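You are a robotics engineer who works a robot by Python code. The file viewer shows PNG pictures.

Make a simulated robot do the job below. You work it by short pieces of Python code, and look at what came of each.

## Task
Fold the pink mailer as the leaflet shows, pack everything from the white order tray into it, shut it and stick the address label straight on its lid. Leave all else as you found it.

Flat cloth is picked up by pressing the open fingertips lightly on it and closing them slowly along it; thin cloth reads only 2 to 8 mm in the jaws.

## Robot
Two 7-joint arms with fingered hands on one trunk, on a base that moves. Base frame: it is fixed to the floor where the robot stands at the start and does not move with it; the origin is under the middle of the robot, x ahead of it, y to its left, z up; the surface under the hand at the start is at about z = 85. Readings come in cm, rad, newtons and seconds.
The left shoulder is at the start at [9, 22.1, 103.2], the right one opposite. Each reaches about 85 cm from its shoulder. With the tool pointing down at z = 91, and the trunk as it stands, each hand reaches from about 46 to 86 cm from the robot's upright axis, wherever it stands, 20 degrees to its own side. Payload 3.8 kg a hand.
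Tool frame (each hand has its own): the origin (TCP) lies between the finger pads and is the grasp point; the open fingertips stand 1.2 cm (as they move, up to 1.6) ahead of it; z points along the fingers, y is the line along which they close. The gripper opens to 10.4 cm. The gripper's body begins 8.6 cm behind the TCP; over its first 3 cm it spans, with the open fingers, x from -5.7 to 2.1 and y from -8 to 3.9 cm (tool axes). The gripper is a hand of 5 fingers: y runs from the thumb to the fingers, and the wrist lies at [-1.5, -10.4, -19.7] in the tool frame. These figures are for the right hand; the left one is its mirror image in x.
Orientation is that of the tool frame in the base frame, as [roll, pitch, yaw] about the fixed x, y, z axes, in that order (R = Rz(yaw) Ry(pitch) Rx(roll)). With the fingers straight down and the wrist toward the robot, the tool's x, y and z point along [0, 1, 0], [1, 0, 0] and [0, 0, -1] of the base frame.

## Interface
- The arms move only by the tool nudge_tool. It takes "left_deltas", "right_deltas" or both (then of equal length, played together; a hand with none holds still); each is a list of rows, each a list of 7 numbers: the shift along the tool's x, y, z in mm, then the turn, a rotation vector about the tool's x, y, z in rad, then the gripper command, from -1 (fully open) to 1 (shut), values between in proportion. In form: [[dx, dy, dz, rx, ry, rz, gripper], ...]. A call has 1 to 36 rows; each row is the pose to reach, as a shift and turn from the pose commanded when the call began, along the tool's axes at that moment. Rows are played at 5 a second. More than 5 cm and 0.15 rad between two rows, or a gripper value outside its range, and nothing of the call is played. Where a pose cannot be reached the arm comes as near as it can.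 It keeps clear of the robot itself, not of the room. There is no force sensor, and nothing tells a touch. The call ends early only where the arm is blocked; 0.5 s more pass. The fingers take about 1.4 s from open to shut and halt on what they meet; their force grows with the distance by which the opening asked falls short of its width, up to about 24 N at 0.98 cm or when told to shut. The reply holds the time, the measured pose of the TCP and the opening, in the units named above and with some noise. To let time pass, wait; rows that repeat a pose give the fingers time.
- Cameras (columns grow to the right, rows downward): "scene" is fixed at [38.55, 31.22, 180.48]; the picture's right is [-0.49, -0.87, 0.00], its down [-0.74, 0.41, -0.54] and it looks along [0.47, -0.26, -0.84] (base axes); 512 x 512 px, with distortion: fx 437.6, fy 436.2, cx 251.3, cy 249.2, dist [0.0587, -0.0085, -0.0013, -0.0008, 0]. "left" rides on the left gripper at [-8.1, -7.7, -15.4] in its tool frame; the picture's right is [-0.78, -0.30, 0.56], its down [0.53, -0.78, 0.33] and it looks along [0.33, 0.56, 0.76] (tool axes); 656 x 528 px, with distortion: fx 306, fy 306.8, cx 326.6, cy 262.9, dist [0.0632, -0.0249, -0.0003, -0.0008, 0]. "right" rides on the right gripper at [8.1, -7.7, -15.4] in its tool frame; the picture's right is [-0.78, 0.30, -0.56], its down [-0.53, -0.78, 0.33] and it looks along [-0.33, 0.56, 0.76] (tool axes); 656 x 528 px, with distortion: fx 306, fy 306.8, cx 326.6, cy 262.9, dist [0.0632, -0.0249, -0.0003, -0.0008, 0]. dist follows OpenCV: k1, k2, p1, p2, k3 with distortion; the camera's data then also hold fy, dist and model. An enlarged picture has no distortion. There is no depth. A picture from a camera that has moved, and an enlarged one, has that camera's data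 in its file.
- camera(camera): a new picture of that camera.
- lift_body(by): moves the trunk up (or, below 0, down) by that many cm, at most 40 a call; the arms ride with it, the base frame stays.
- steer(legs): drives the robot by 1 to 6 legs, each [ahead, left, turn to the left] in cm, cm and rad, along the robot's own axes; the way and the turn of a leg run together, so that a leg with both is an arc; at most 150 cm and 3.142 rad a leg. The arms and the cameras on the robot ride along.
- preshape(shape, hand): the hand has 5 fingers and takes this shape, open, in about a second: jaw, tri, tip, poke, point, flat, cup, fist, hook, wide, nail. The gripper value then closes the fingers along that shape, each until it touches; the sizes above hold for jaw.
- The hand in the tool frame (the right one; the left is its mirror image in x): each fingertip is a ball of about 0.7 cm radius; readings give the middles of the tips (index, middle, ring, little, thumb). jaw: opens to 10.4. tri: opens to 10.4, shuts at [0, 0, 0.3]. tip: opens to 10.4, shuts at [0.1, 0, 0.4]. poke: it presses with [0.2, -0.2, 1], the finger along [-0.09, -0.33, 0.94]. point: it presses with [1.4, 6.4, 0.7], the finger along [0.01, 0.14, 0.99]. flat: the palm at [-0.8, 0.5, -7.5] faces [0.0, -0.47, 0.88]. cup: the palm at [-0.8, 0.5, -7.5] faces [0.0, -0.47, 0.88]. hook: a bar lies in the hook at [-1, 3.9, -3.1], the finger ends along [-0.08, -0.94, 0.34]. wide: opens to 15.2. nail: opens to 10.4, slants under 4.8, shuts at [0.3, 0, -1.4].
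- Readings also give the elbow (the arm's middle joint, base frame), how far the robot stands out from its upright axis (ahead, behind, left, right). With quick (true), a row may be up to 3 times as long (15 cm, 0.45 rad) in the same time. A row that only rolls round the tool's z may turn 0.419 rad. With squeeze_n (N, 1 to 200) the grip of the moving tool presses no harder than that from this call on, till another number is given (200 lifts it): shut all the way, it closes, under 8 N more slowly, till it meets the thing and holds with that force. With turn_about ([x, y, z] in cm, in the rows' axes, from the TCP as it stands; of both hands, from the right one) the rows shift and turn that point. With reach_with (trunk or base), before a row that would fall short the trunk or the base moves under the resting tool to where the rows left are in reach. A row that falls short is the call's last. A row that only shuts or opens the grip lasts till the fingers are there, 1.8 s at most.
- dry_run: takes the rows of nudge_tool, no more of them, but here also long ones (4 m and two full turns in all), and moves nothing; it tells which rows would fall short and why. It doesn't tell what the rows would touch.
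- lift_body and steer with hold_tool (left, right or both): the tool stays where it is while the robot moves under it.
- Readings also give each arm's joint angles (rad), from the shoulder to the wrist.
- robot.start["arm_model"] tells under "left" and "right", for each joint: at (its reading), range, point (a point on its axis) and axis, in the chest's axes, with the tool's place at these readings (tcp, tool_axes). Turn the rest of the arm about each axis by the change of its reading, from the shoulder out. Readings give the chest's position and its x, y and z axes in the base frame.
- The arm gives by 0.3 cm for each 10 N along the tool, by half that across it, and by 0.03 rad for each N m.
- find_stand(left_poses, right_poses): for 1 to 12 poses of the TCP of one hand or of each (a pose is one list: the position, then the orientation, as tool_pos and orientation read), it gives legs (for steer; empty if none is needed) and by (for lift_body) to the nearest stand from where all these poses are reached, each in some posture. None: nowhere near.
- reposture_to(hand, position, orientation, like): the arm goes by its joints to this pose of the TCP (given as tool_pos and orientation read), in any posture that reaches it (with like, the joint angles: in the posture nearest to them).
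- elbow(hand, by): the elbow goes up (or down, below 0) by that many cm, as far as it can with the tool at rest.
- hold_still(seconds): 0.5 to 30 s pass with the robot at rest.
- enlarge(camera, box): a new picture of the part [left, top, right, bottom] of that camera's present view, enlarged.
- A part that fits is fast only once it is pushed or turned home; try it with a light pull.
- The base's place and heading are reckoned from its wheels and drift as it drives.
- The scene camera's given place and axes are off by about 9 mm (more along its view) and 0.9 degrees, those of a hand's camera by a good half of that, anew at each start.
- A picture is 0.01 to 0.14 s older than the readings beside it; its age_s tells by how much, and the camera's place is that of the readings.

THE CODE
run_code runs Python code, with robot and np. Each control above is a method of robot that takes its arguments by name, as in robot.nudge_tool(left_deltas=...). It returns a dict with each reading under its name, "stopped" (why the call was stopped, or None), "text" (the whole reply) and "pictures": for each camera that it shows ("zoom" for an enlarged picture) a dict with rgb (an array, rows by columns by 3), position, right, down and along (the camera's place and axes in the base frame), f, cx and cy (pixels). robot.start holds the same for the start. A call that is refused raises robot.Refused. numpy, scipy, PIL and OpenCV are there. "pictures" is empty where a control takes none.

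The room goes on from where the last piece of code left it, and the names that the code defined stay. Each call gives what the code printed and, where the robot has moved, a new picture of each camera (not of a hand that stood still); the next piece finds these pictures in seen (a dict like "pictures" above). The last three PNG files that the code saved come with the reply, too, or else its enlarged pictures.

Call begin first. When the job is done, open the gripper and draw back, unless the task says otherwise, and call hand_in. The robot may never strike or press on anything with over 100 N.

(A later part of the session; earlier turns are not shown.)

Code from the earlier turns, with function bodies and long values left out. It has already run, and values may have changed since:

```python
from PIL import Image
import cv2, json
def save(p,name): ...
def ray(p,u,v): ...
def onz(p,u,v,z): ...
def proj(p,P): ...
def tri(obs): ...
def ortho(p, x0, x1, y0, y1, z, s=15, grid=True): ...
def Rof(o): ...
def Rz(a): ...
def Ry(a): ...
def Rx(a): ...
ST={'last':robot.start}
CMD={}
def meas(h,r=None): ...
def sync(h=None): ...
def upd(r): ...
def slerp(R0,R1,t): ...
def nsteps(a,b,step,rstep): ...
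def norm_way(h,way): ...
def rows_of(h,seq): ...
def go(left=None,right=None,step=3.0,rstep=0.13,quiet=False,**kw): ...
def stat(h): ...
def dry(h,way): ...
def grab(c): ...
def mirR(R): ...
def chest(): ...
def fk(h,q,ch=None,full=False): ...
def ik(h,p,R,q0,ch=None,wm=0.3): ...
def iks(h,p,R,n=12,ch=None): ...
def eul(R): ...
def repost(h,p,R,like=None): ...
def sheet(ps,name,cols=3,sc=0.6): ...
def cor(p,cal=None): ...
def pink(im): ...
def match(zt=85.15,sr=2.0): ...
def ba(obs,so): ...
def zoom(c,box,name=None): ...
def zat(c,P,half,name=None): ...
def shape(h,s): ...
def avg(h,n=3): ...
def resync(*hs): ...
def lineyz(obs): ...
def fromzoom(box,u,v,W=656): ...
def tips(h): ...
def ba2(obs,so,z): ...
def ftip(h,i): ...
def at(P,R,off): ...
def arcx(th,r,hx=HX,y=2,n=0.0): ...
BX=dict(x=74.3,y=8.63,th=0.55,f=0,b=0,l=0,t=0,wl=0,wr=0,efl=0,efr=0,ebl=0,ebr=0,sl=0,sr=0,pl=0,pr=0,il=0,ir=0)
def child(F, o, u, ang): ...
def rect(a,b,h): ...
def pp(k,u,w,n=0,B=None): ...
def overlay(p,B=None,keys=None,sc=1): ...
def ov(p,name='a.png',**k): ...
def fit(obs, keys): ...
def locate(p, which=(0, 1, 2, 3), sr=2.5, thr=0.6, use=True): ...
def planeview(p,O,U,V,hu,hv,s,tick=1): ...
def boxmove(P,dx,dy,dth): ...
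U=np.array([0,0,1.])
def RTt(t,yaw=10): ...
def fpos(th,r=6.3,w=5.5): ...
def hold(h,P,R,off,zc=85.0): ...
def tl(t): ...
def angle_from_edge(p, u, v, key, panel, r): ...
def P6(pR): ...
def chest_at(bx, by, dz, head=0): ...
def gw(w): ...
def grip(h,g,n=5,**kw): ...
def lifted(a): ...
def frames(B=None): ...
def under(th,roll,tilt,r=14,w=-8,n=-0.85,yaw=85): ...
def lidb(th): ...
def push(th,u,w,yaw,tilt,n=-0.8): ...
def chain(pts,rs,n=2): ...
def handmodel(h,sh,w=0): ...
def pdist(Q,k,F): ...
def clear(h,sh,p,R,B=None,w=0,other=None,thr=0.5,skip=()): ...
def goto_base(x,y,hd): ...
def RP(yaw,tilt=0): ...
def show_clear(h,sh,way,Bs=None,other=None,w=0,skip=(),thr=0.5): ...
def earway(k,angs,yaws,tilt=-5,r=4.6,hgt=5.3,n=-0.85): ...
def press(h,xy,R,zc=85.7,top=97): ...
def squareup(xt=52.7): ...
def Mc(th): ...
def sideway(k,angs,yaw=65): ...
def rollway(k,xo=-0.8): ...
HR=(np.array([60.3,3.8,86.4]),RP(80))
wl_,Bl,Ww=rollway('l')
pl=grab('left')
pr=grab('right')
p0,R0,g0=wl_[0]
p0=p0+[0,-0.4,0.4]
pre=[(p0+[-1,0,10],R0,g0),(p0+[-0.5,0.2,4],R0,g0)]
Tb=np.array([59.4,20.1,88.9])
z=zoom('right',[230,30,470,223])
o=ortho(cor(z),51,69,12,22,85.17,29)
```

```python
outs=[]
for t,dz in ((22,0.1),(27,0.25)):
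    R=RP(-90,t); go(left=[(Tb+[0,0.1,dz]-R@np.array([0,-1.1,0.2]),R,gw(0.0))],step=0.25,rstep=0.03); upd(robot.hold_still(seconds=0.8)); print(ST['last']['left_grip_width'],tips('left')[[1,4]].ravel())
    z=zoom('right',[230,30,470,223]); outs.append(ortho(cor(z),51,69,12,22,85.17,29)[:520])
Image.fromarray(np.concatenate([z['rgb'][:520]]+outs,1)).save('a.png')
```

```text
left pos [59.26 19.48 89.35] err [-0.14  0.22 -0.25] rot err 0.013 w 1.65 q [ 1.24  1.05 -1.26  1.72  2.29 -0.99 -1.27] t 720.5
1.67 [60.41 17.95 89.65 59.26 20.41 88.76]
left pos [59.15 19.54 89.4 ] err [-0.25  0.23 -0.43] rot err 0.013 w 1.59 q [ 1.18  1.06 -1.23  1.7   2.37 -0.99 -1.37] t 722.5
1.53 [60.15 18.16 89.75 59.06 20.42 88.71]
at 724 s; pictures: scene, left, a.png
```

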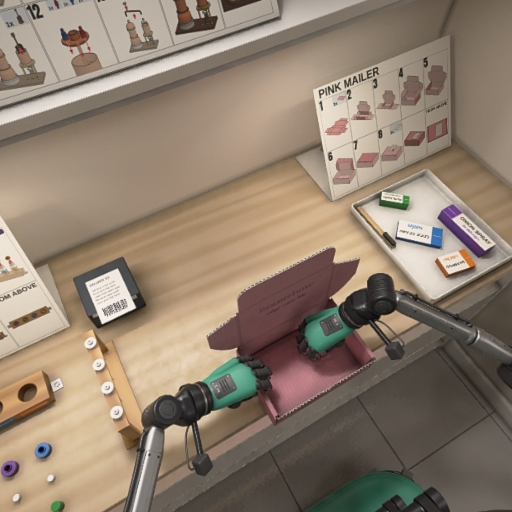

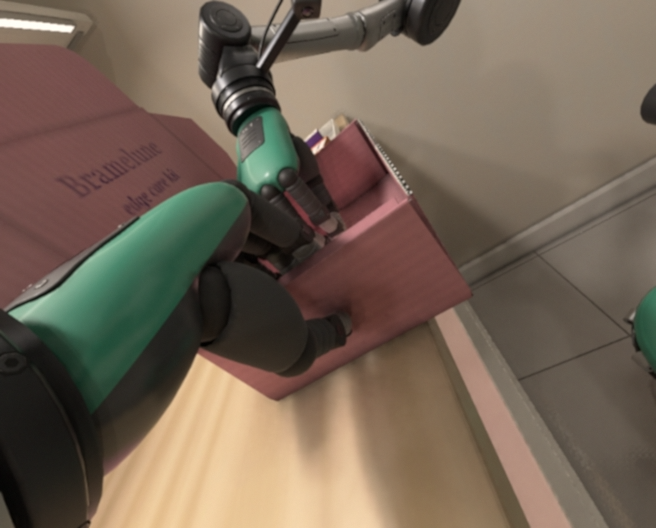

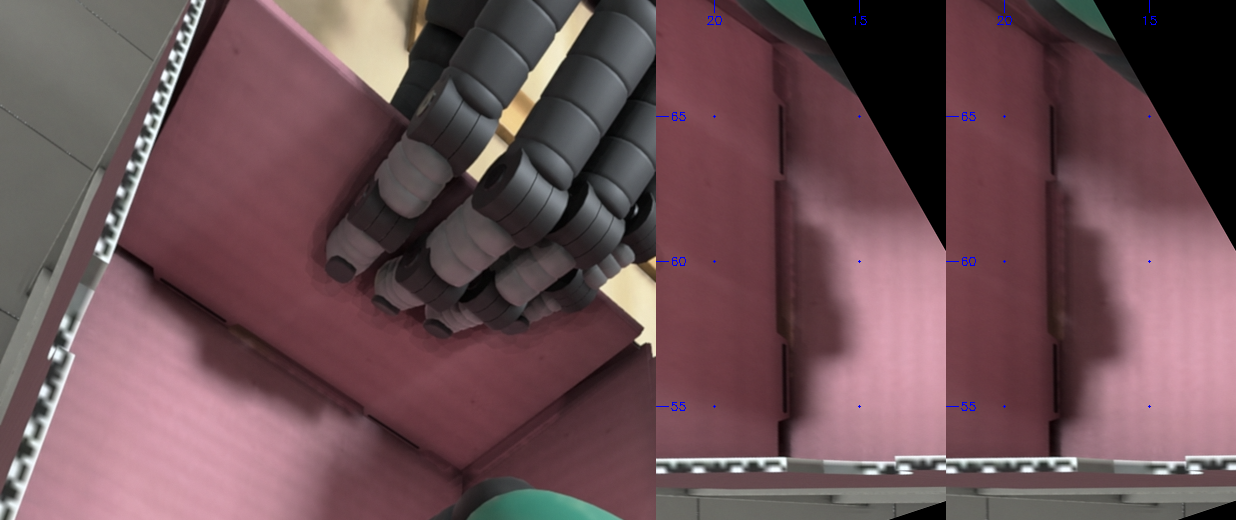

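```python
outs=[]
for t,dz,dy in ((30,0.25,0.25),(32.5,0.25,0.35)):
    R=RP(-90,t); go(left=[(Tb+[0,dy,dz]-R@np.array([0,-1.1,0.2]),R,1.0)],step=0.25,rstep=0.03); upd(robot.hold_still(seconds=1.2)); print(ST['last']['left_grip_width'],tips('left')[[1,4]].ravel())
    z=zoom('right',[230,30,470,223]); outs.append(ortho(cor(z),51,69,12,22,85.17,29)[:520])
Image.fromarray(np.concatenate([z['rgb'][:520]]+outs,1)).save('a.png')
```

```text
left pos [59.19 19.65 89.43] err [-0.21  0.15 -0.44] rot err 0.020 w 1.48 q [ 1.15  1.06 -1.2   1.68  2.43 -1.   -1.42] t 724.4
1.47 [60.16 18.28 89.83 59.06 20.49 88.69]
left pos [59.19 19.8  89.37] err [-0.21  0.17 -0.54] rot err 0.022 w 1.54 q [ 1.11  1.06 -1.18  1.66  2.48 -1.01 -1.47] t 726.4
1.55 [60.1  18.56 89.89 59.06 20.61 88.6 ]
at 728 s; pictures: scene, left, a.png
```

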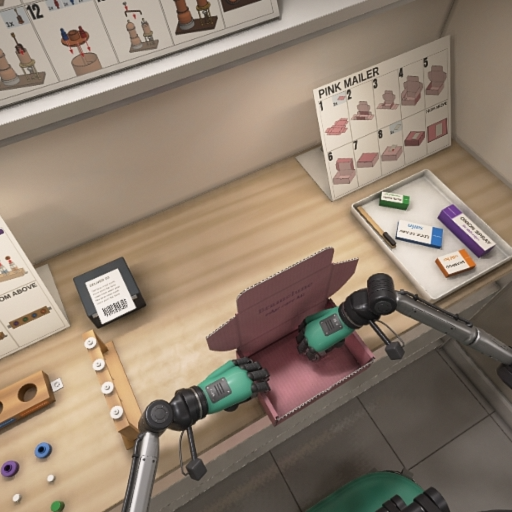

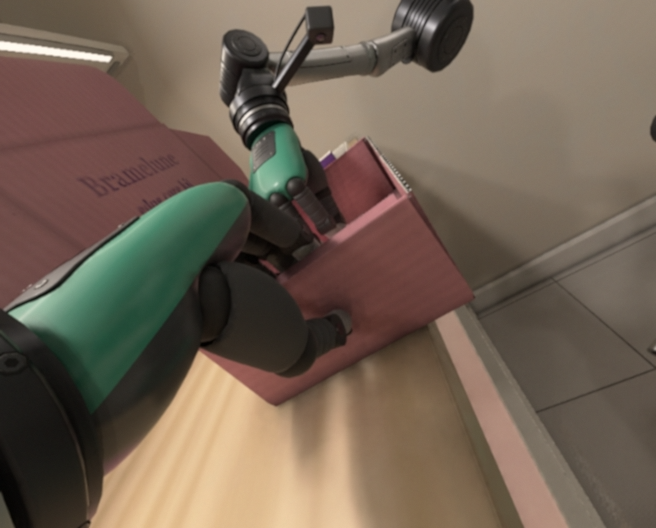

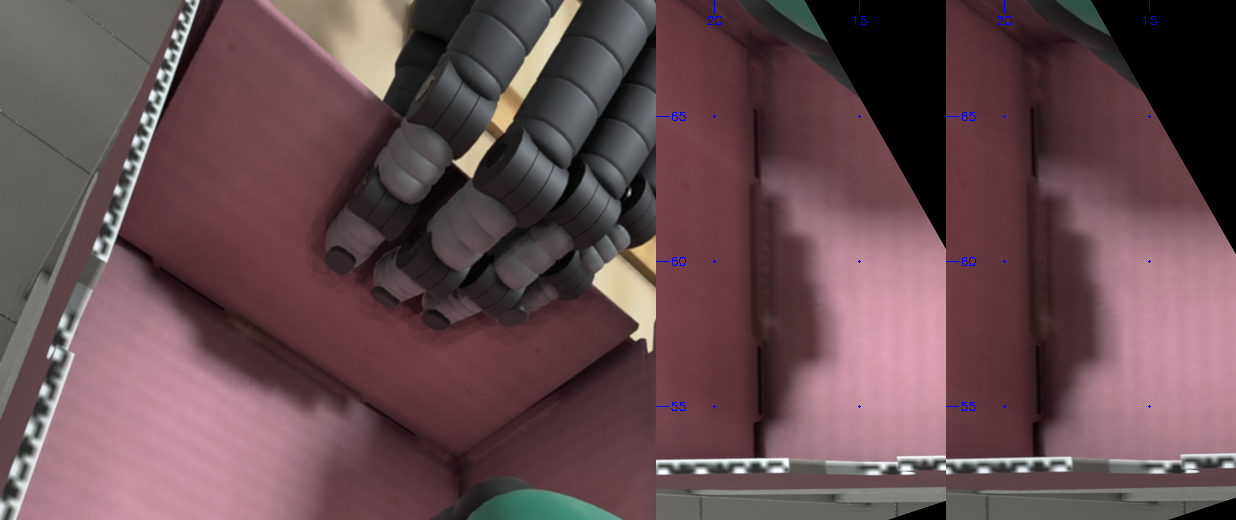

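```python
a=zoom('right',[260,95,370,183]); b=zoom('right',[320,135,430,223]); sheet([a,b],'a.png',2,0.9); print(ST['last']['left_fingertips'])
```

```text
[[-0.69, 1.27, 0.27], [0.92, 1.32, 0.2], [2.72, 1.45, -0.01], [4.21, 1.82, -1.17], [-0.14, -1.09, 0.24]]
at 728 s; pictures: a.png
```

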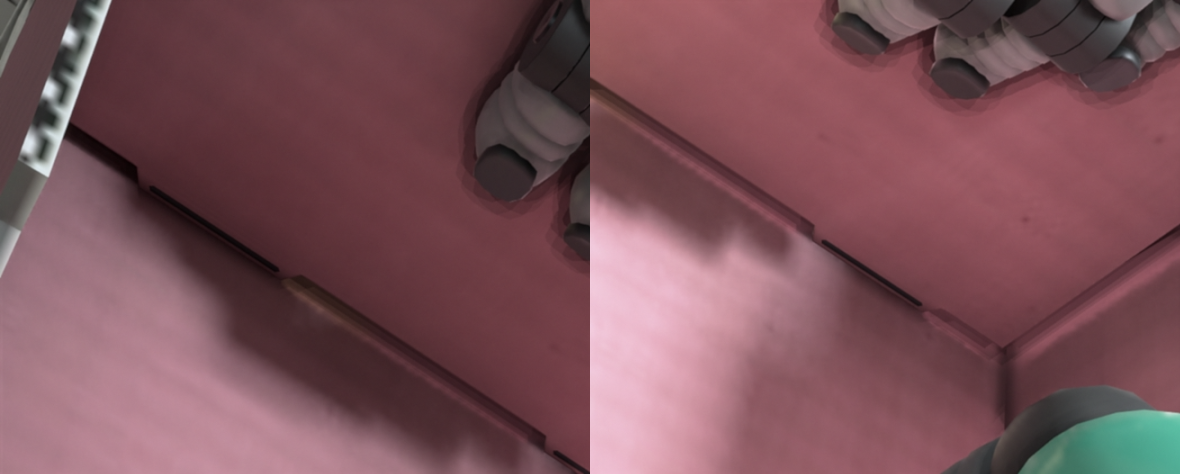

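```python
def pinchL(t,y,z,g=1.0): 
    R=RP(-90,t); return (np.array([59.35,y,z])-R@np.array([0,-1.1,0.2]),R,g)
go(left=[pinchL(31,20.3,88.7)]*4,step=0.25,squeeze_n=4); upd(robot.hold_still(seconds=1))
go(left=[pinchL(8,20.2,87.7)],step=0.2,rstep=0.04); print(ST['last']['left_grip_width'],tips('left')[[1,4]].ravel())
a=zoom('right',[260,95,420,224])
go(left=[pinchL(8,20.2,87.7)]*3,squeeze_n=200,quiet=True); upd(robot.hold_still(seconds=1)); print(ST['last']['left_grip_width'],tips('left')[[1,4]].ravel())
go(left=[pinchL(16,20.2,87.7)],step=0.2,rstep=0.03); upd(robot.hold_still(seconds=1)); print(ST['last']['left_grip_width'],tips('left')[[1,4]].ravel())
b=zoom('right',[260,95,420,224]); sheet([a,b],'a.png',2,0.9)
```

```text
left pos [59.18 19.83 89.38] err [-0.17  0.37 -0.06] rot err 0.004 w 1.76 q [ 1.11  1.06 -1.18  1.67  2.46 -1.   -1.46] t 729.3
left pos [59.27 19.63 88.05] err [-0.08  0.49 -0.  ] rot err 0.001 w 1.42 q [ 1.36  1.   -1.36  1.76  2.02 -1.03 -1.02] t 732.9
1.42 [60.38 18.1  87.95 59.21 20.87 87.65]
0.96 [60.29 18.52 87.94 59.38 20.44 87.76]
left pos [59.34 19.72 88.1 ] err [-0.01  0.52 -0.1 ] rot err 0.013 w 0.93 q [ 1.27  1.03 -1.3   1.73  2.16 -1.   -1.18] t 736.2
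0.84 [60.32 18.52 88.11 59.41 20.4  87.68]
at 737 s; pictures: scene, left, a.png
```

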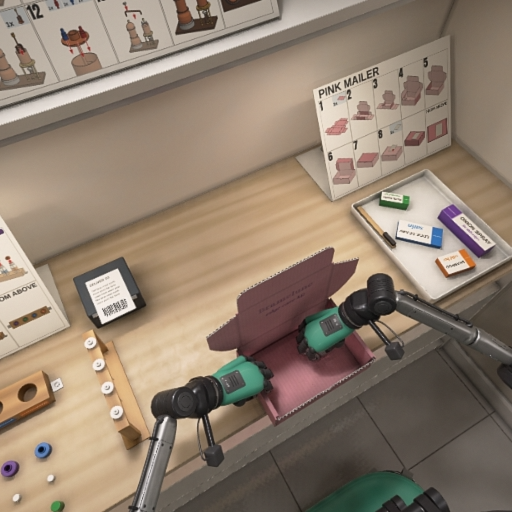

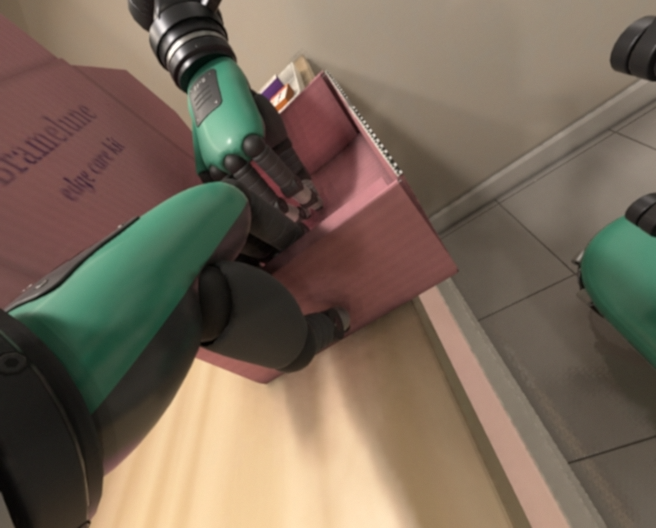

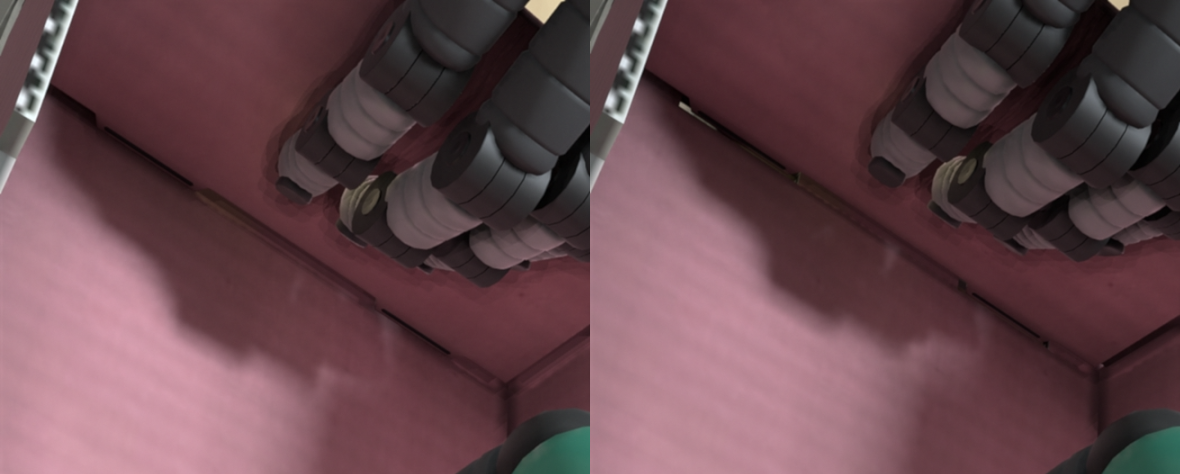

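```python
go(left=[pinchL(5,20.1,87.6)],step=0.2,rstep=0.03); upd(robot.hold_still(seconds=0.8))
for w in (0.7,1.2,1.8,2.8):
    go(left=[(None,None,gw(w))],quiet=True); upd(robot.hold_still(seconds=0.6)); print(w,ST['last']['left_grip_width'],tips('left')[[1,4]].ravel())
p,R=CMD['left']; go(left=[(p,R,gw(4)),(p+[0,0,10],R,gw(4)),([54,24,102],RP(-50),gw(4))],step=1.5,quiet=True)
a=zoom('right',[230,30,470,223])
go(right=[([60.3,3.8,99],None),([54,-9,102],RP(50))],quiet=True); resync('left','right')
BX.update(sl=90,pl=90,il=90,efl=90,ebl=90)
z=zoom('scene',[200,235,400,435]); sheet([a,overlay(z,keys=['sl','pl','sr','pr','f','b','l','t','wl','wr'])],'a.png',2,1)
```

```text
left pos [59.21 19.48 88.06] err [-0.14  0.46  0.16] rot err 0.002 w 0.83 q [ 1.38  0.98 -1.36  1.77  1.96 -1.05 -0.96] t 739.0
0.7 1.06 [60.11 18.42 87.78 59.07 20.44 87.69]
1.2 1.05 [60.26 18.45 87.6  59.23 20.68 87.33]
1.8 1.67 [60.29 18.01 87.73 59.23 20.79 87.55]
2.8 2.81 [60.4  17.27 87.48 59.29 21.54 87.27]
at 754 s; pictures: scene, right, left, a.png
```

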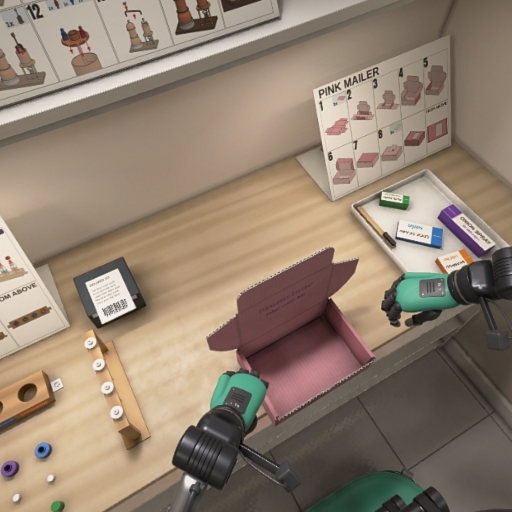

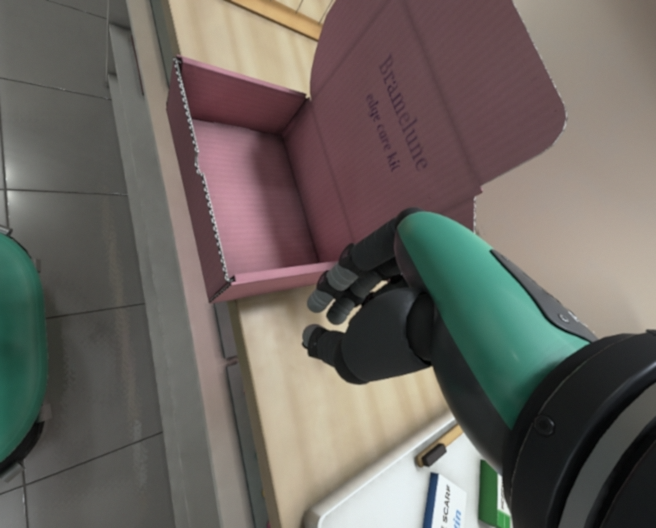

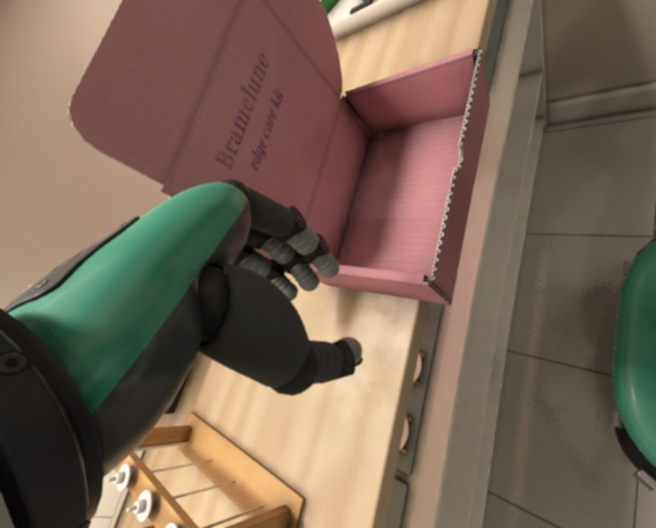

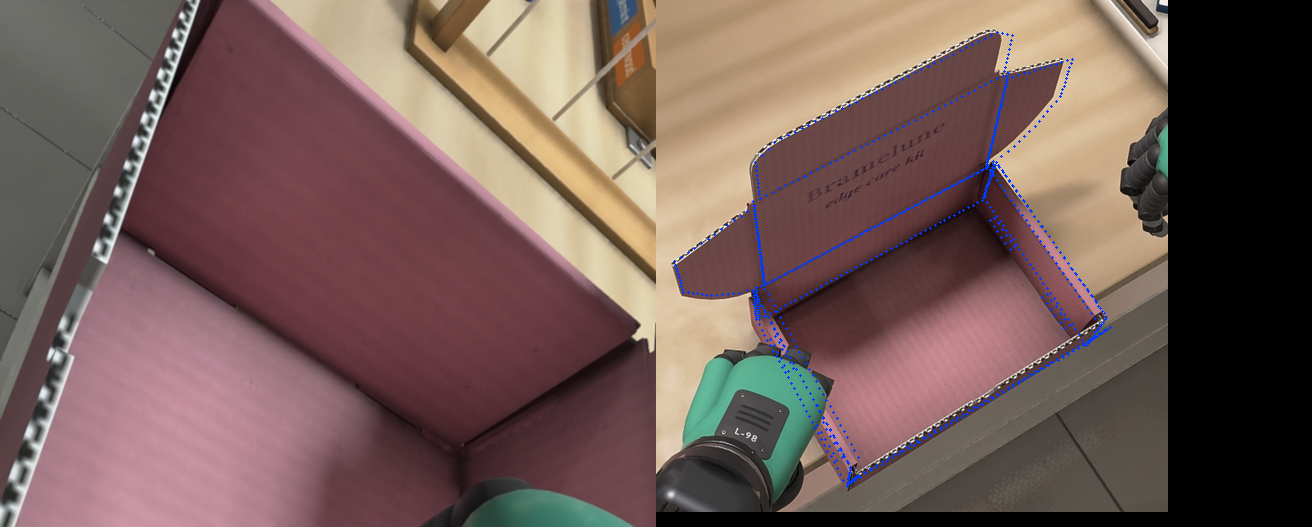

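```python
BX.update(y=8.0,th=0.8,x=60.25)
grip('left',gw(3.5),n=4); FL=ftip('left',1)
Rp=RP(0,18)
way=[at([64.5,8.6,99],Rp,FL),at([65.5,8.6,87.3],Rp,FL),at([67,8.6,87.3],Rp,FL)]
show_clear('left','jaw',way,w=3.5,thr=0.3)
go(left=way[:1],right=[([60,-32,104],RP(20),-1)],quiet=True); resync('left','right'); go(left=way[1:],step=1.5,quiet=True)
go(left=[at([71.5,8.6,87.3],Rp,FL)],step=0.5)
go(left=[at([69,8.6,88],Rp,FL),at([68,8.6,100],Rp,FL),([56,26,104],RP(-40))],quiet=True)
BX['x']=64.8
TV=[grab('right')]
go(right=[([64,-44,104],RP(10))],quiet=True); upd(robot.hold_still(seconds=0.5)); TV.append(grab('right'))
go(right=[([72,-46,103],RP(45))],quiet=True); upd(robot.hold_still(seconds=0.5)); TV.append(grab('right'))
ZT=Z1t=zoom('scene',[345,160,512,327]) 
Image.fromarray(ortho(cor(TV[1]),55,93,-54,-22,87.5,24)).save('a.png'); Image.fromarray(ortho(cor(TV[2]),55,93,-54,-22,87.5,24)).save('b.png')
```

```text
left width 3.66 [[-0.61, 2.38, 0.36], [1.09, 2.57, 0.32], [2.72, 2.48, 0.12], [4.31, 2.73, -1.17], [0.07, -2.51, 0.26]]
  1 ['thumb-base -0.1', 'thumb-TABLE 0.1']
  2 ['index-b -0.0', 'middle-b -0.3', 'middle-l 0.0', 'ring-b -0.2', 'ring-l -0.1', 'little-b 0.2', 'little-l 0.3', 'thumb-base -0.1', 'thumb-TABLE 0.1']
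left pos [68.83  7.54 87.31] err [-0.13  0.03  0.5 ] rot err 0.006 w 3.48 q [ 1.52  0.47 -1.69  1.83  0.36 -1.34  1.6 ] t 764.3
at 772 s; pictures: scene, right, left, a.png, b.png
```

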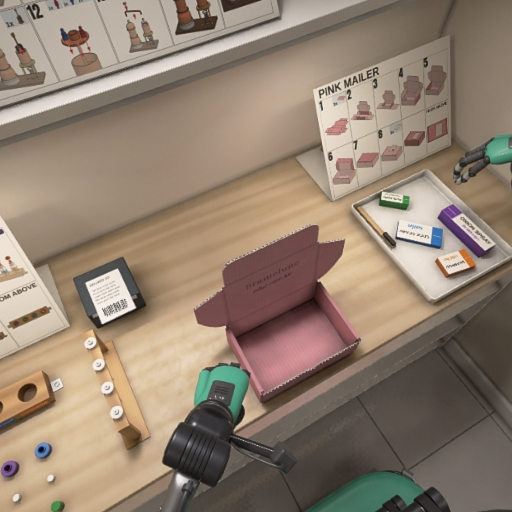

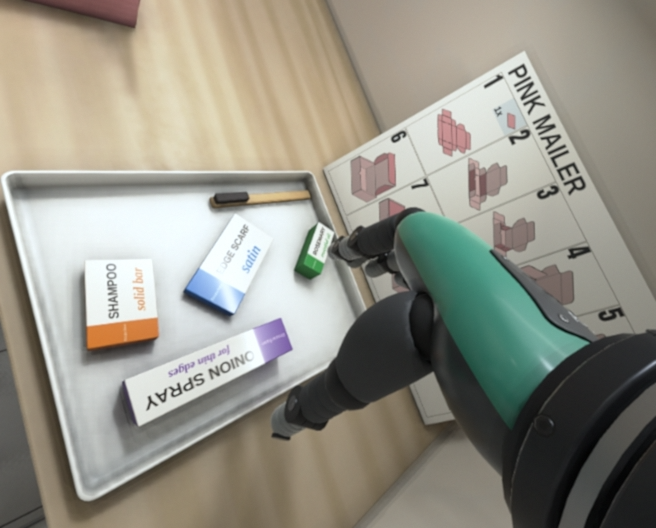

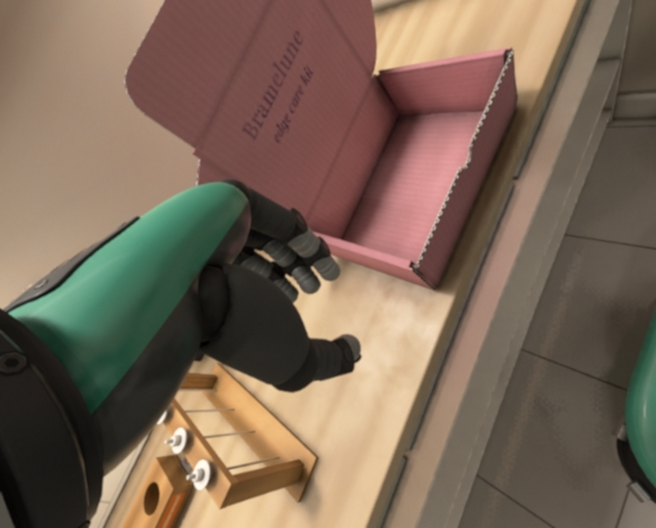

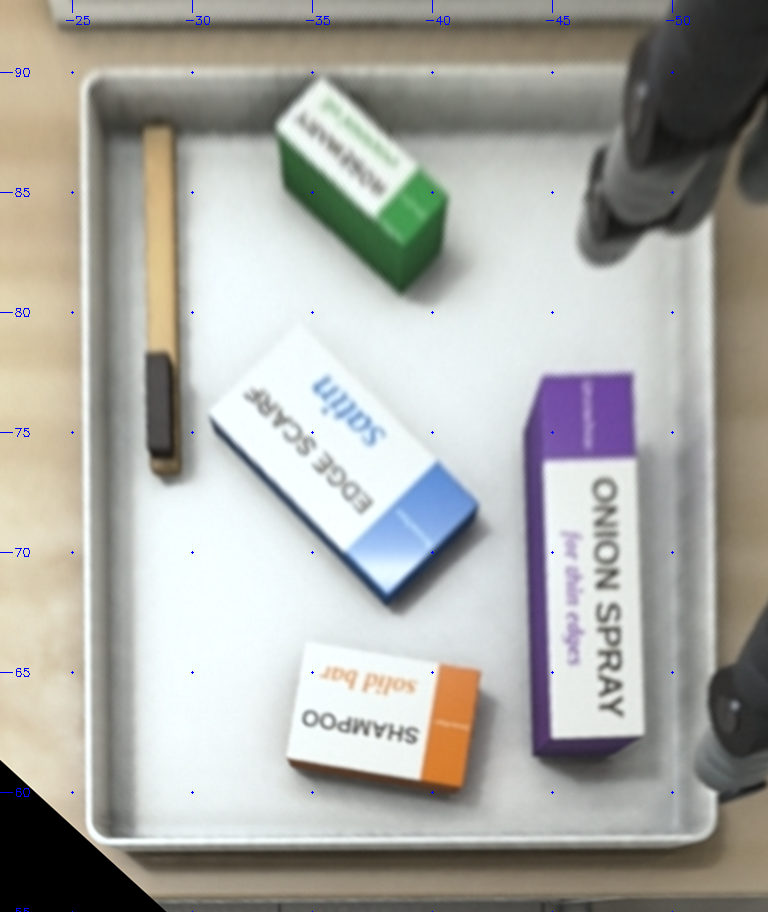

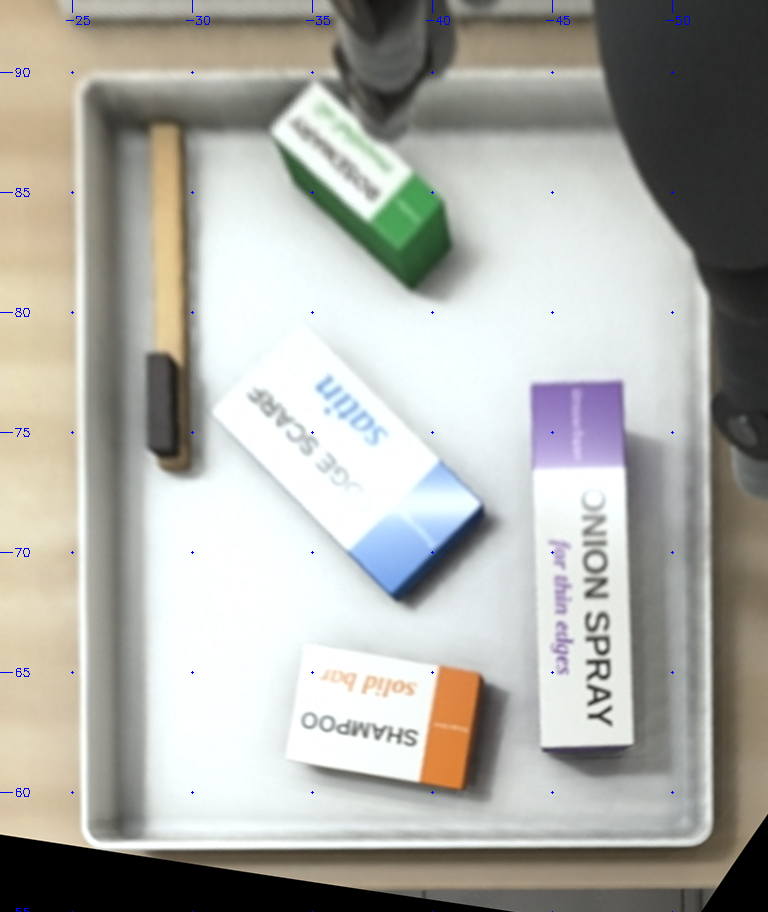

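```python
def opx(p,c,r): 
    pc=cor(p); u,v=proj(pc,[93-r/24,-22-c/24,87.5])[0]; return (pc,u,v)
ITEM={}
for nm,a,b in (('spray',[(543,376),(633,373),(644,736),(551,738)],[(531,382),(623,380),(633,744),(541,747)]),('scarf',[(210,414),(300,322),(478,507),(387,599)],[(214,412),(304,322),(484,507),(395,597)]),('shampoo',[(305,642),(481,670),(462,788),(287,759)],[(305,645),(482,673),(462,790),(286,760)]),('rose',[(277,124),(322,77),(447,194),(402,241)],[(272,130),(317,83),(441,201),(397,248)]),('brush',[(146,353),(168,353),(158,125),(165,474)],[(147,353),(169,353),(165,124),(174,470)])):
    Q=np.array([tri([opx(TV[1],*i),opx(TV[2],*j)])[0] for i,j in zip(a,b)]); ITEM[nm]=Q
    print(nm,Q.ravel(),'centre',Q.mean(0),'sides',np.linalg.norm(Q-np.roll(Q,1,0),axis=1))
Image.fromarray(ortho(cor(ZT),55,93,-54,-22,87.5,24)).save('a.png')
print(cor(TV[1])['position'],cor(TV[2])['position'])
zat('right',[80,-29,86],70,'b.png')
```

```text
spray [ 76.09 -44.18  89.32  76.3  -47.8   89.13  61.89 -48.17  89.31  61.8  -44.54  89.26] centre [ 69.02 -46.17  89.25] sides [14.29  3.63 14.41  3.63]
scarf [ 76.16 -30.63  86.85  79.95 -34.47  86.96  72.24 -42.06  86.69  68.47 -38.19  86.33] centre [ 74.2  -36.34  86.71] sides [10.8   5.4  10.83  5.41]
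shampoo [ 66.13 -34.74  87.71  65.   -42.06  87.58  60.11 -41.25  87.64  61.33 -33.98  87.69] centre [ 63.14 -38.01  87.65] sides [4.86 7.4  4.95 7.37]
rose [ 86.83 -33.65  88.43  88.74 -35.47  88.42  83.84 -40.51  88.6   82.03 -38.71  88.48] centre [ 85.36 -37.08  88.48] sides [6.97 2.64 7.04 2.55]
brush [ 78.37 -28.05  87.37  78.38 -28.97  87.37  88.75 -28.35  86.5   74.03 -28.54  86.08] centre [ 79.88 -28.48  86.83] sides [ 4.55  0.92 10.43 14.72]
[ 54.62 -36.8  120.3 ] [ 59.86 -44.97 119.45]
at 772 s; pictures: a.png, b.png
```

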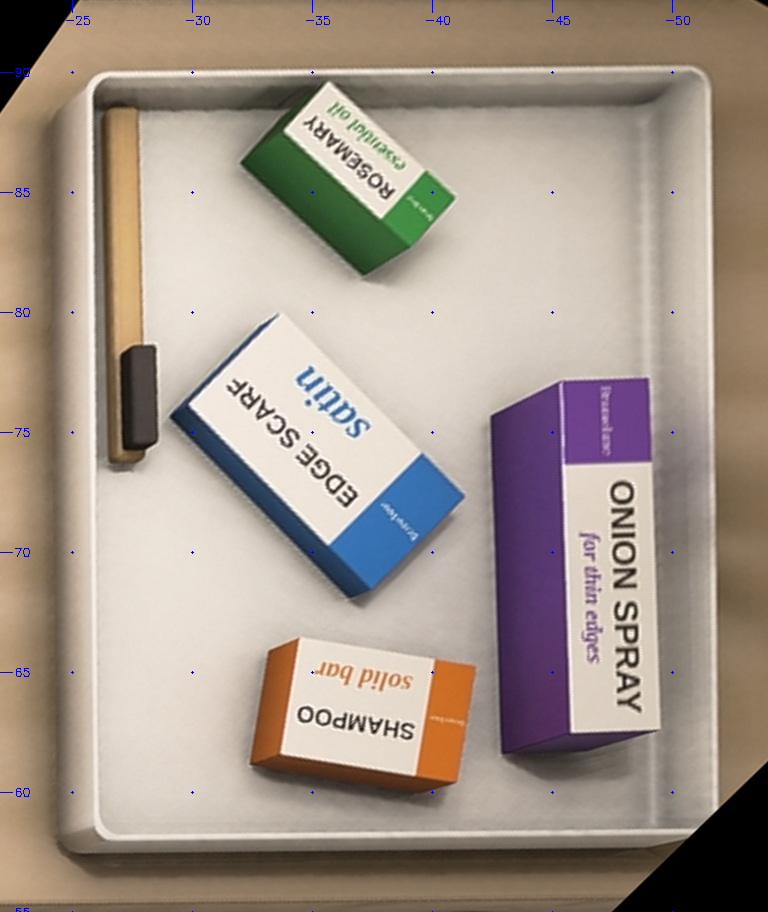

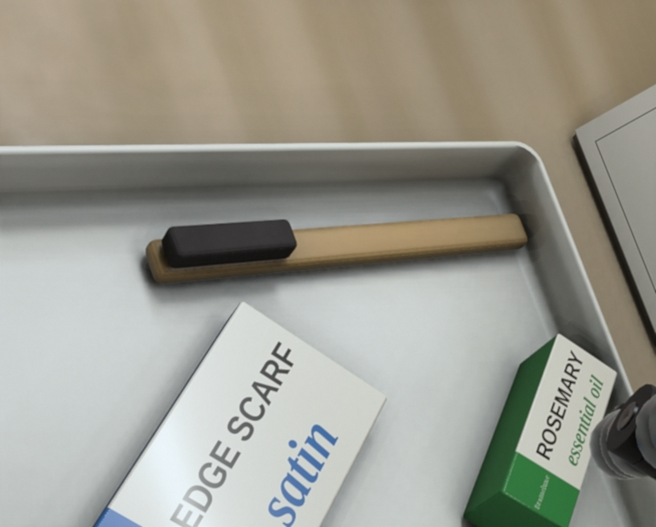

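```python
for nm,a,b,c in (('spray',[(543,376),(633,373),(644,736),(551,738)],[(531,382),(623,380),(633,744),(541,747)],[(561,380),(649,378),(660,730),(570,732)]),('scarf',[(210,414),(300,322),(478,507),(387,599)],[(214,412),(304,322),(484,507),(395,597)],[(187,403),(278,313),(465,496),(372,588)]),('shampoo',[(305,642),(481,670),(462,788),(287,759)],[(305,645),(482,673),(462,790),(286,760)],[(299,638),(476,666),(457,783),(281,755)]),('rose',[(277,124),(322,77),(447,194),(402,241)],[(272,130),(317,83),(441,201),(397,248)],[(284,130),(330,82),(456,198),(411,245)]),('brush',[(146,353),(168,353),(158,125),(165,474)],[(147,353),(169,353),(165,124),(174,470)],[(133,346),(155,346),(124,108),(128,458)])):
    Q=np.array([tri([opx(TV[1],*i),opx(TV[2],*j),opx(ZT,*k)])[0] for i,j,k in zip(a,b,c)]); ITEM[nm]=Q
    print(nm,'centre',Q.mean(0),'z',Q[:,2],'sides',np.linalg.norm(Q-np.roll(Q,1,0),axis=1))
go(left=[([40,48,108],RP(-30))],right=[([60,-28,104],RP(45))],quiet=True)
goto_base(18,-6,0); resync('left','right')
go(right=[([66,-44,102],RP(60))],quiet=True); upd(robot.hold_still(seconds=0.5)); pr=grab('right')
im=pr['rgb'].copy()
for Q in ITEM.values():
    for u,v in proj(cor(pr),Q): cv2.circle(im,(int(round(u)),int(round(v))),2,(255,0,0),-1)
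Image.fromarray(cv2.resize(im[100:528,0:450],None,fx=2,fy=2,interpolation=cv2.INTER_CUBIC)).save('a.png'); print(ST['last']['left_tool_pos'],ST['last']['right_elbow'])
```

```text
spray centre [ 69.26 -46.22  88.89] z [88.81 88.76 89.02 88.99] sides [14.55  3.66 14.59  3.67]
scarf centre [ 74.47 -36.28  86.44] z [86.4  86.39 86.5  86.45] sides [11.07  5.48 11.07  5.49]
shampoo centre [ 63.29 -37.95  87.28] z [87.25 87.24 87.33 87.3 ] sides [4.94 7.5  5.   7.45]
rose centre [ 85.84 -37.02  88.  ] z [87.93 87.95 88.06 88.03] sides [7.09 2.69 7.09 2.65]
brush centre [ 80.27 -28.3   86.39] z [86.94 86.93 85.96 85.72] sides [ 4.57  0.93 10.63 14.94]
[17.99, -6.34, -0.003] None
[45.34, 34.12, 108.03] [34.31, -53.63, 103.84]
at 779 s; pictures: scene, right, left, a.png
```

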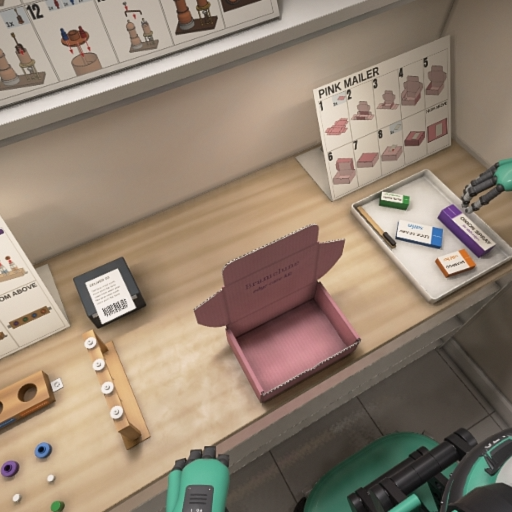

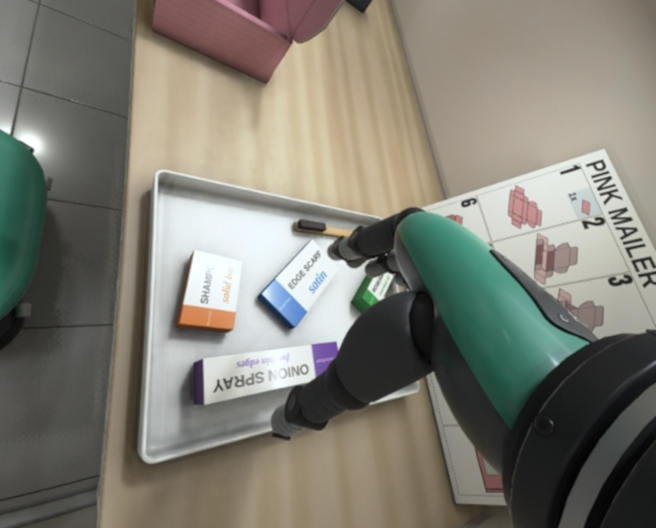

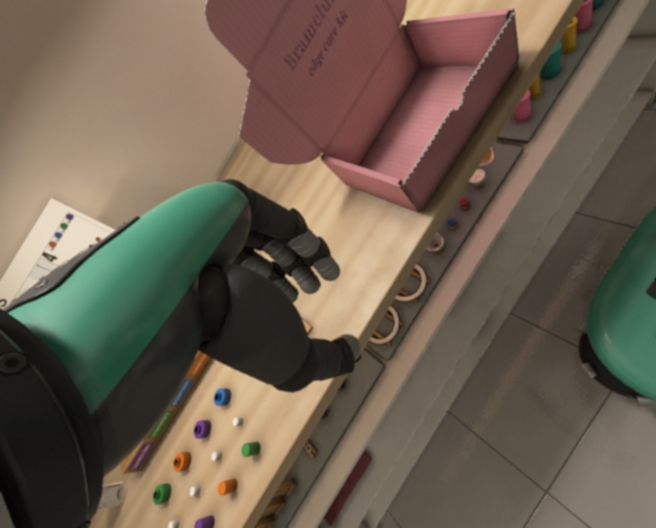

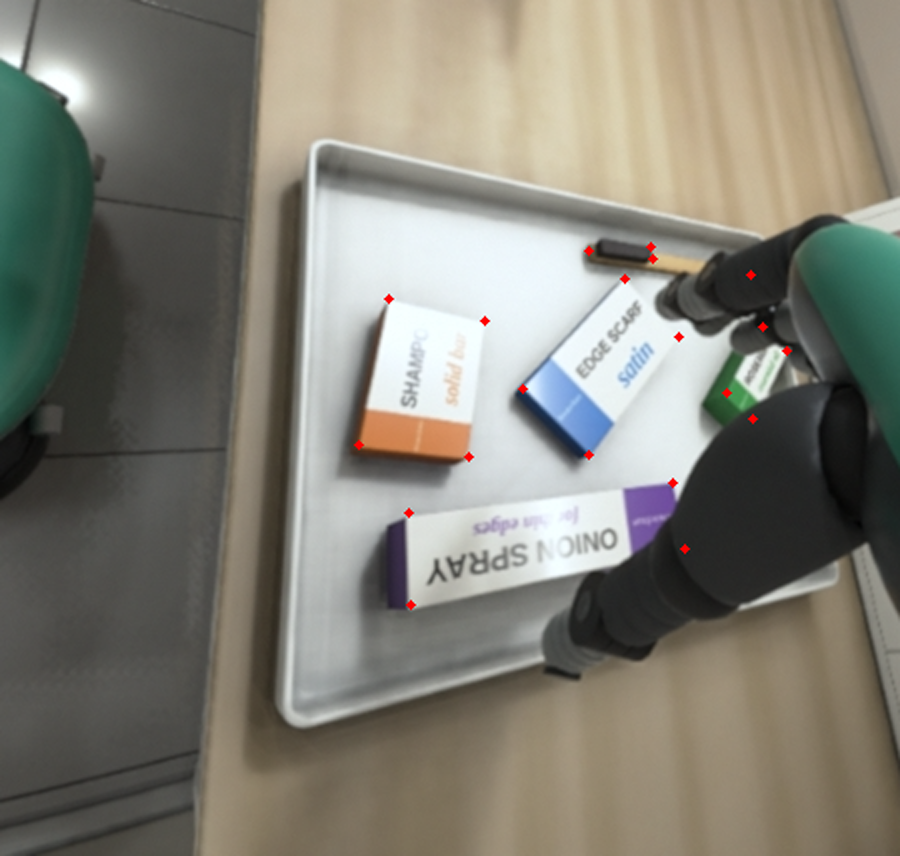

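```python
pl=grab('left')
BX.update(f=86,sl=88,sr=88)
fit([(pl,514,10,'f',7.33,11.53),(pl,401,182,'f',7.33,-11.53),(pl,418,209,'base',-7.7,11.8),(pl,518,64,'base',-7.7,-11.8),(pr,265,82,'base',7.7,-11.8),(pr,153,29,'base',-7.7,-11.8),(pl,241,140,'wl',6.5,-12),(pl,321,156,'l',0,10.77)],['x','y','th','f','l'])
z=zoom('scene',[185,215,385,415]); ov(z,keys=['sl','pl','sr','pr','f','b','l','t','wl','wr'],sc=1.3)
grip('right',gw(4.8),n=4)
G=np.array([68.2,-46.22,87.75]); RG=RP(91.3)
print(dry('right',[(G+8*U,RG),(G,RG)]).split('\n')[0])
go(right=[(G+6*U,RG)],quiet=True); resync('right'); go(right=[(G+2.5*U,RG)]); print(ST['last']['right_elbow'])
```

```text
{'x': 65.14, 'y': 7.85, 'th': -0.94, 'f': 86.7, 'l': -0.67} res [-0.9  2.3  0.5  2.4  0.2  3.7 -0.6 -1.6  1.8  1.7 -0.6  1.2  0.3 -0.8  3.7 -2.5]
right width 4.75 [[0.63, 3.16, 0.4], [-1.11, 3.17, 0.36], [-2.78, 3.2, 0.1], [-4.24, 3.45, -1.28], [-0.05, -3.23, 0.27]]
every row is in reach
right pos [ 68.29 -46.29  90.37] err [ 0.09 -0.07  0.12] rot err 0.005 w 4.75 q [ 0.98  0.96 -0.47  1.18  1.68 -1.82 -1.51] t 785.5
[38.12, -51.58, 104.31]
at 786 s; pictures: scene, right, a.png
```

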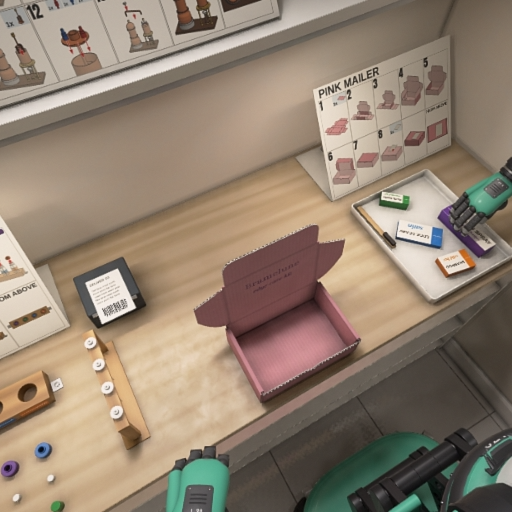

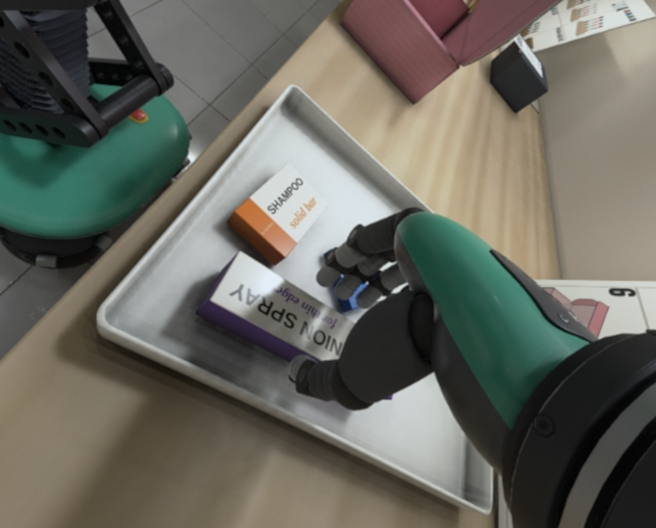

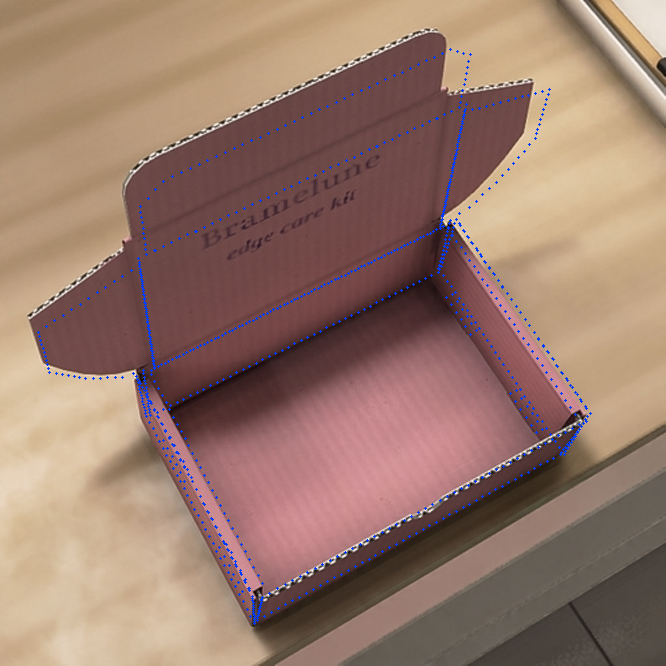

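```python
go(right=[(G,RG)],step=1,quiet=True); grip('right',1,n=6,squeeze_n=12)
go(right=[(G+1.5*U,RG),(G+14*U,RG)],step=1.5)
go(right=[([62,-14,103],RP(35))],step=2.5,rstep=0.1); resync('right'); print(ST['last']['right_grip_width'])
pr=grab('right'); pl=grab('left'); sheet([overlay(pr,keys=['sl','pl','sr','pr','f','b','l','t','wl','wr']),overlay(pl,keys=['sl','pl','sr','pr','f','b','l','t','wl','wr'])],'a.png',2,1)
```

```text
right width 3.03 [[0.6, 2.25, 0.45], [-1.11, 2.17, 0.4], [-2.81, 2.12, -0.03], [-4.24, 2.03, -1.19], [0.12, -2.5, 0.28]]
right pos [ 68.47 -46.1  102.11] err [0.27 0.12 0.36] rot err 0.007 w 3.01 q [ 1.33  1.02 -0.67  1.16  1.82 -1.94 -1.37] t 791.3
right pos [ 62.07 -14.06 102.91] err [ 0.07 -0.06 -0.09] rot err 0.005 w 3.04 q [ 1.31  0.83 -0.86  2.22  1.19 -1.52  0.59] t 794.6
3.05
at 796 s; pictures: scene, right, a.png
```

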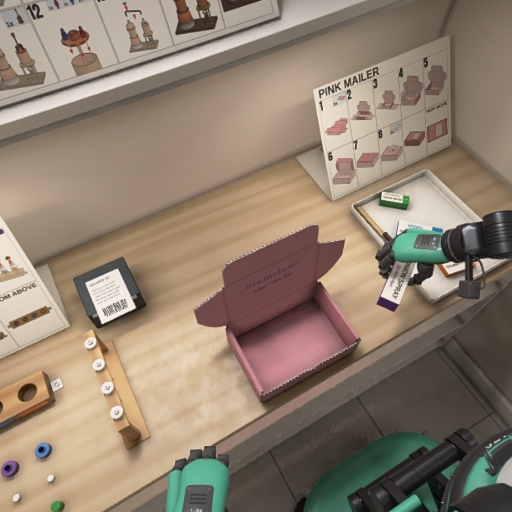

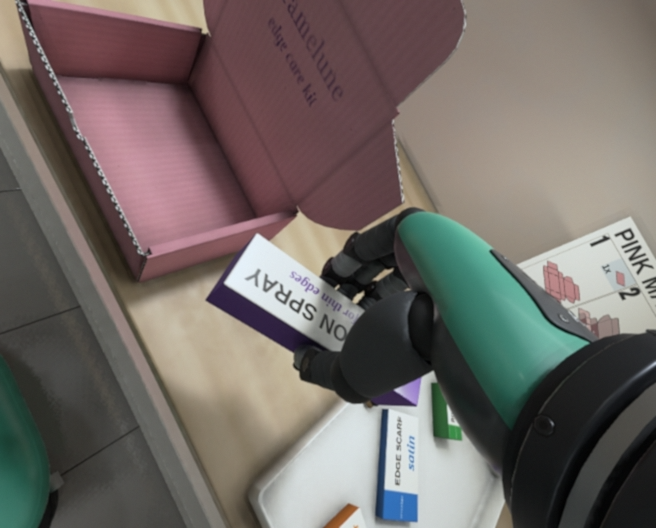

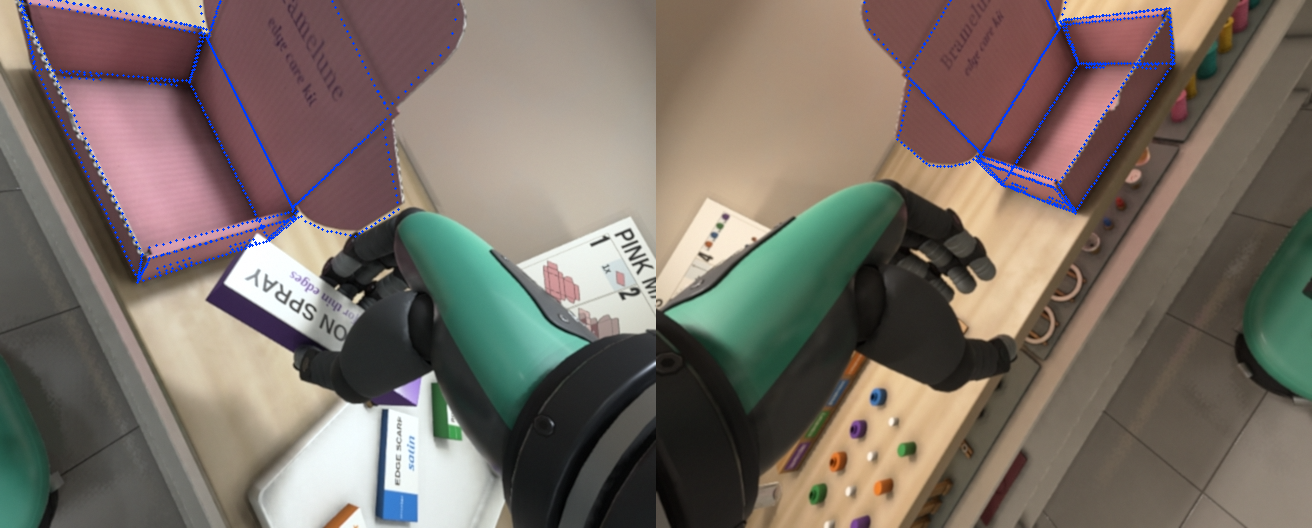

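```python
BX.update(x=65.2,th=-0.6,b=88,l=-1.5)
P,R=meas('right')
for u,v in ((257,235),(224,283),(206,299)): 
    o,d=ray(cor(pr),u,v); o=R.T@(o-P); d=R.T@d; print('at x=6.25:',o+d*(6.25-o[0])/d[0])
RQ=RP(BX['th']); Q=np.array([66.8,8.9,87.75])
way=[(Q+[-3,-3,14],RQ),(Q+[-0.5,0,10],RQ),(Q+3*U,RQ),(Q,RQ)]
show_clear('right','jaw',way,w=4.6,thr=0.5)
go(right=way[:2],step=2.5); resync('right'); go(right=way[2:3],step=1.5)
```

```text
at x=6.25: [ 6.25  1.88 -0.87]
at x=6.25: [ 6.25 -0.95  0.85]
at x=6.25: [ 6.25 -0.86  4.91]
right pos [66.35  8.85 98.1 ] err [ 0.05 -0.05  0.35] rot err 0.008 w 3.13 q [ 1.66 -0.02 -1.41  1.55  0.86 -1.7   1.47] t 799.0
right pos [66.75  9.12 90.7 ] err [-0.05  0.22 -0.05] rot err 0.005 w 3.13 q [ 1.55 -0.01 -1.52  1.53  0.76 -1.59  1.52] t 802.0
at 802 s; pictures: scene, right
```

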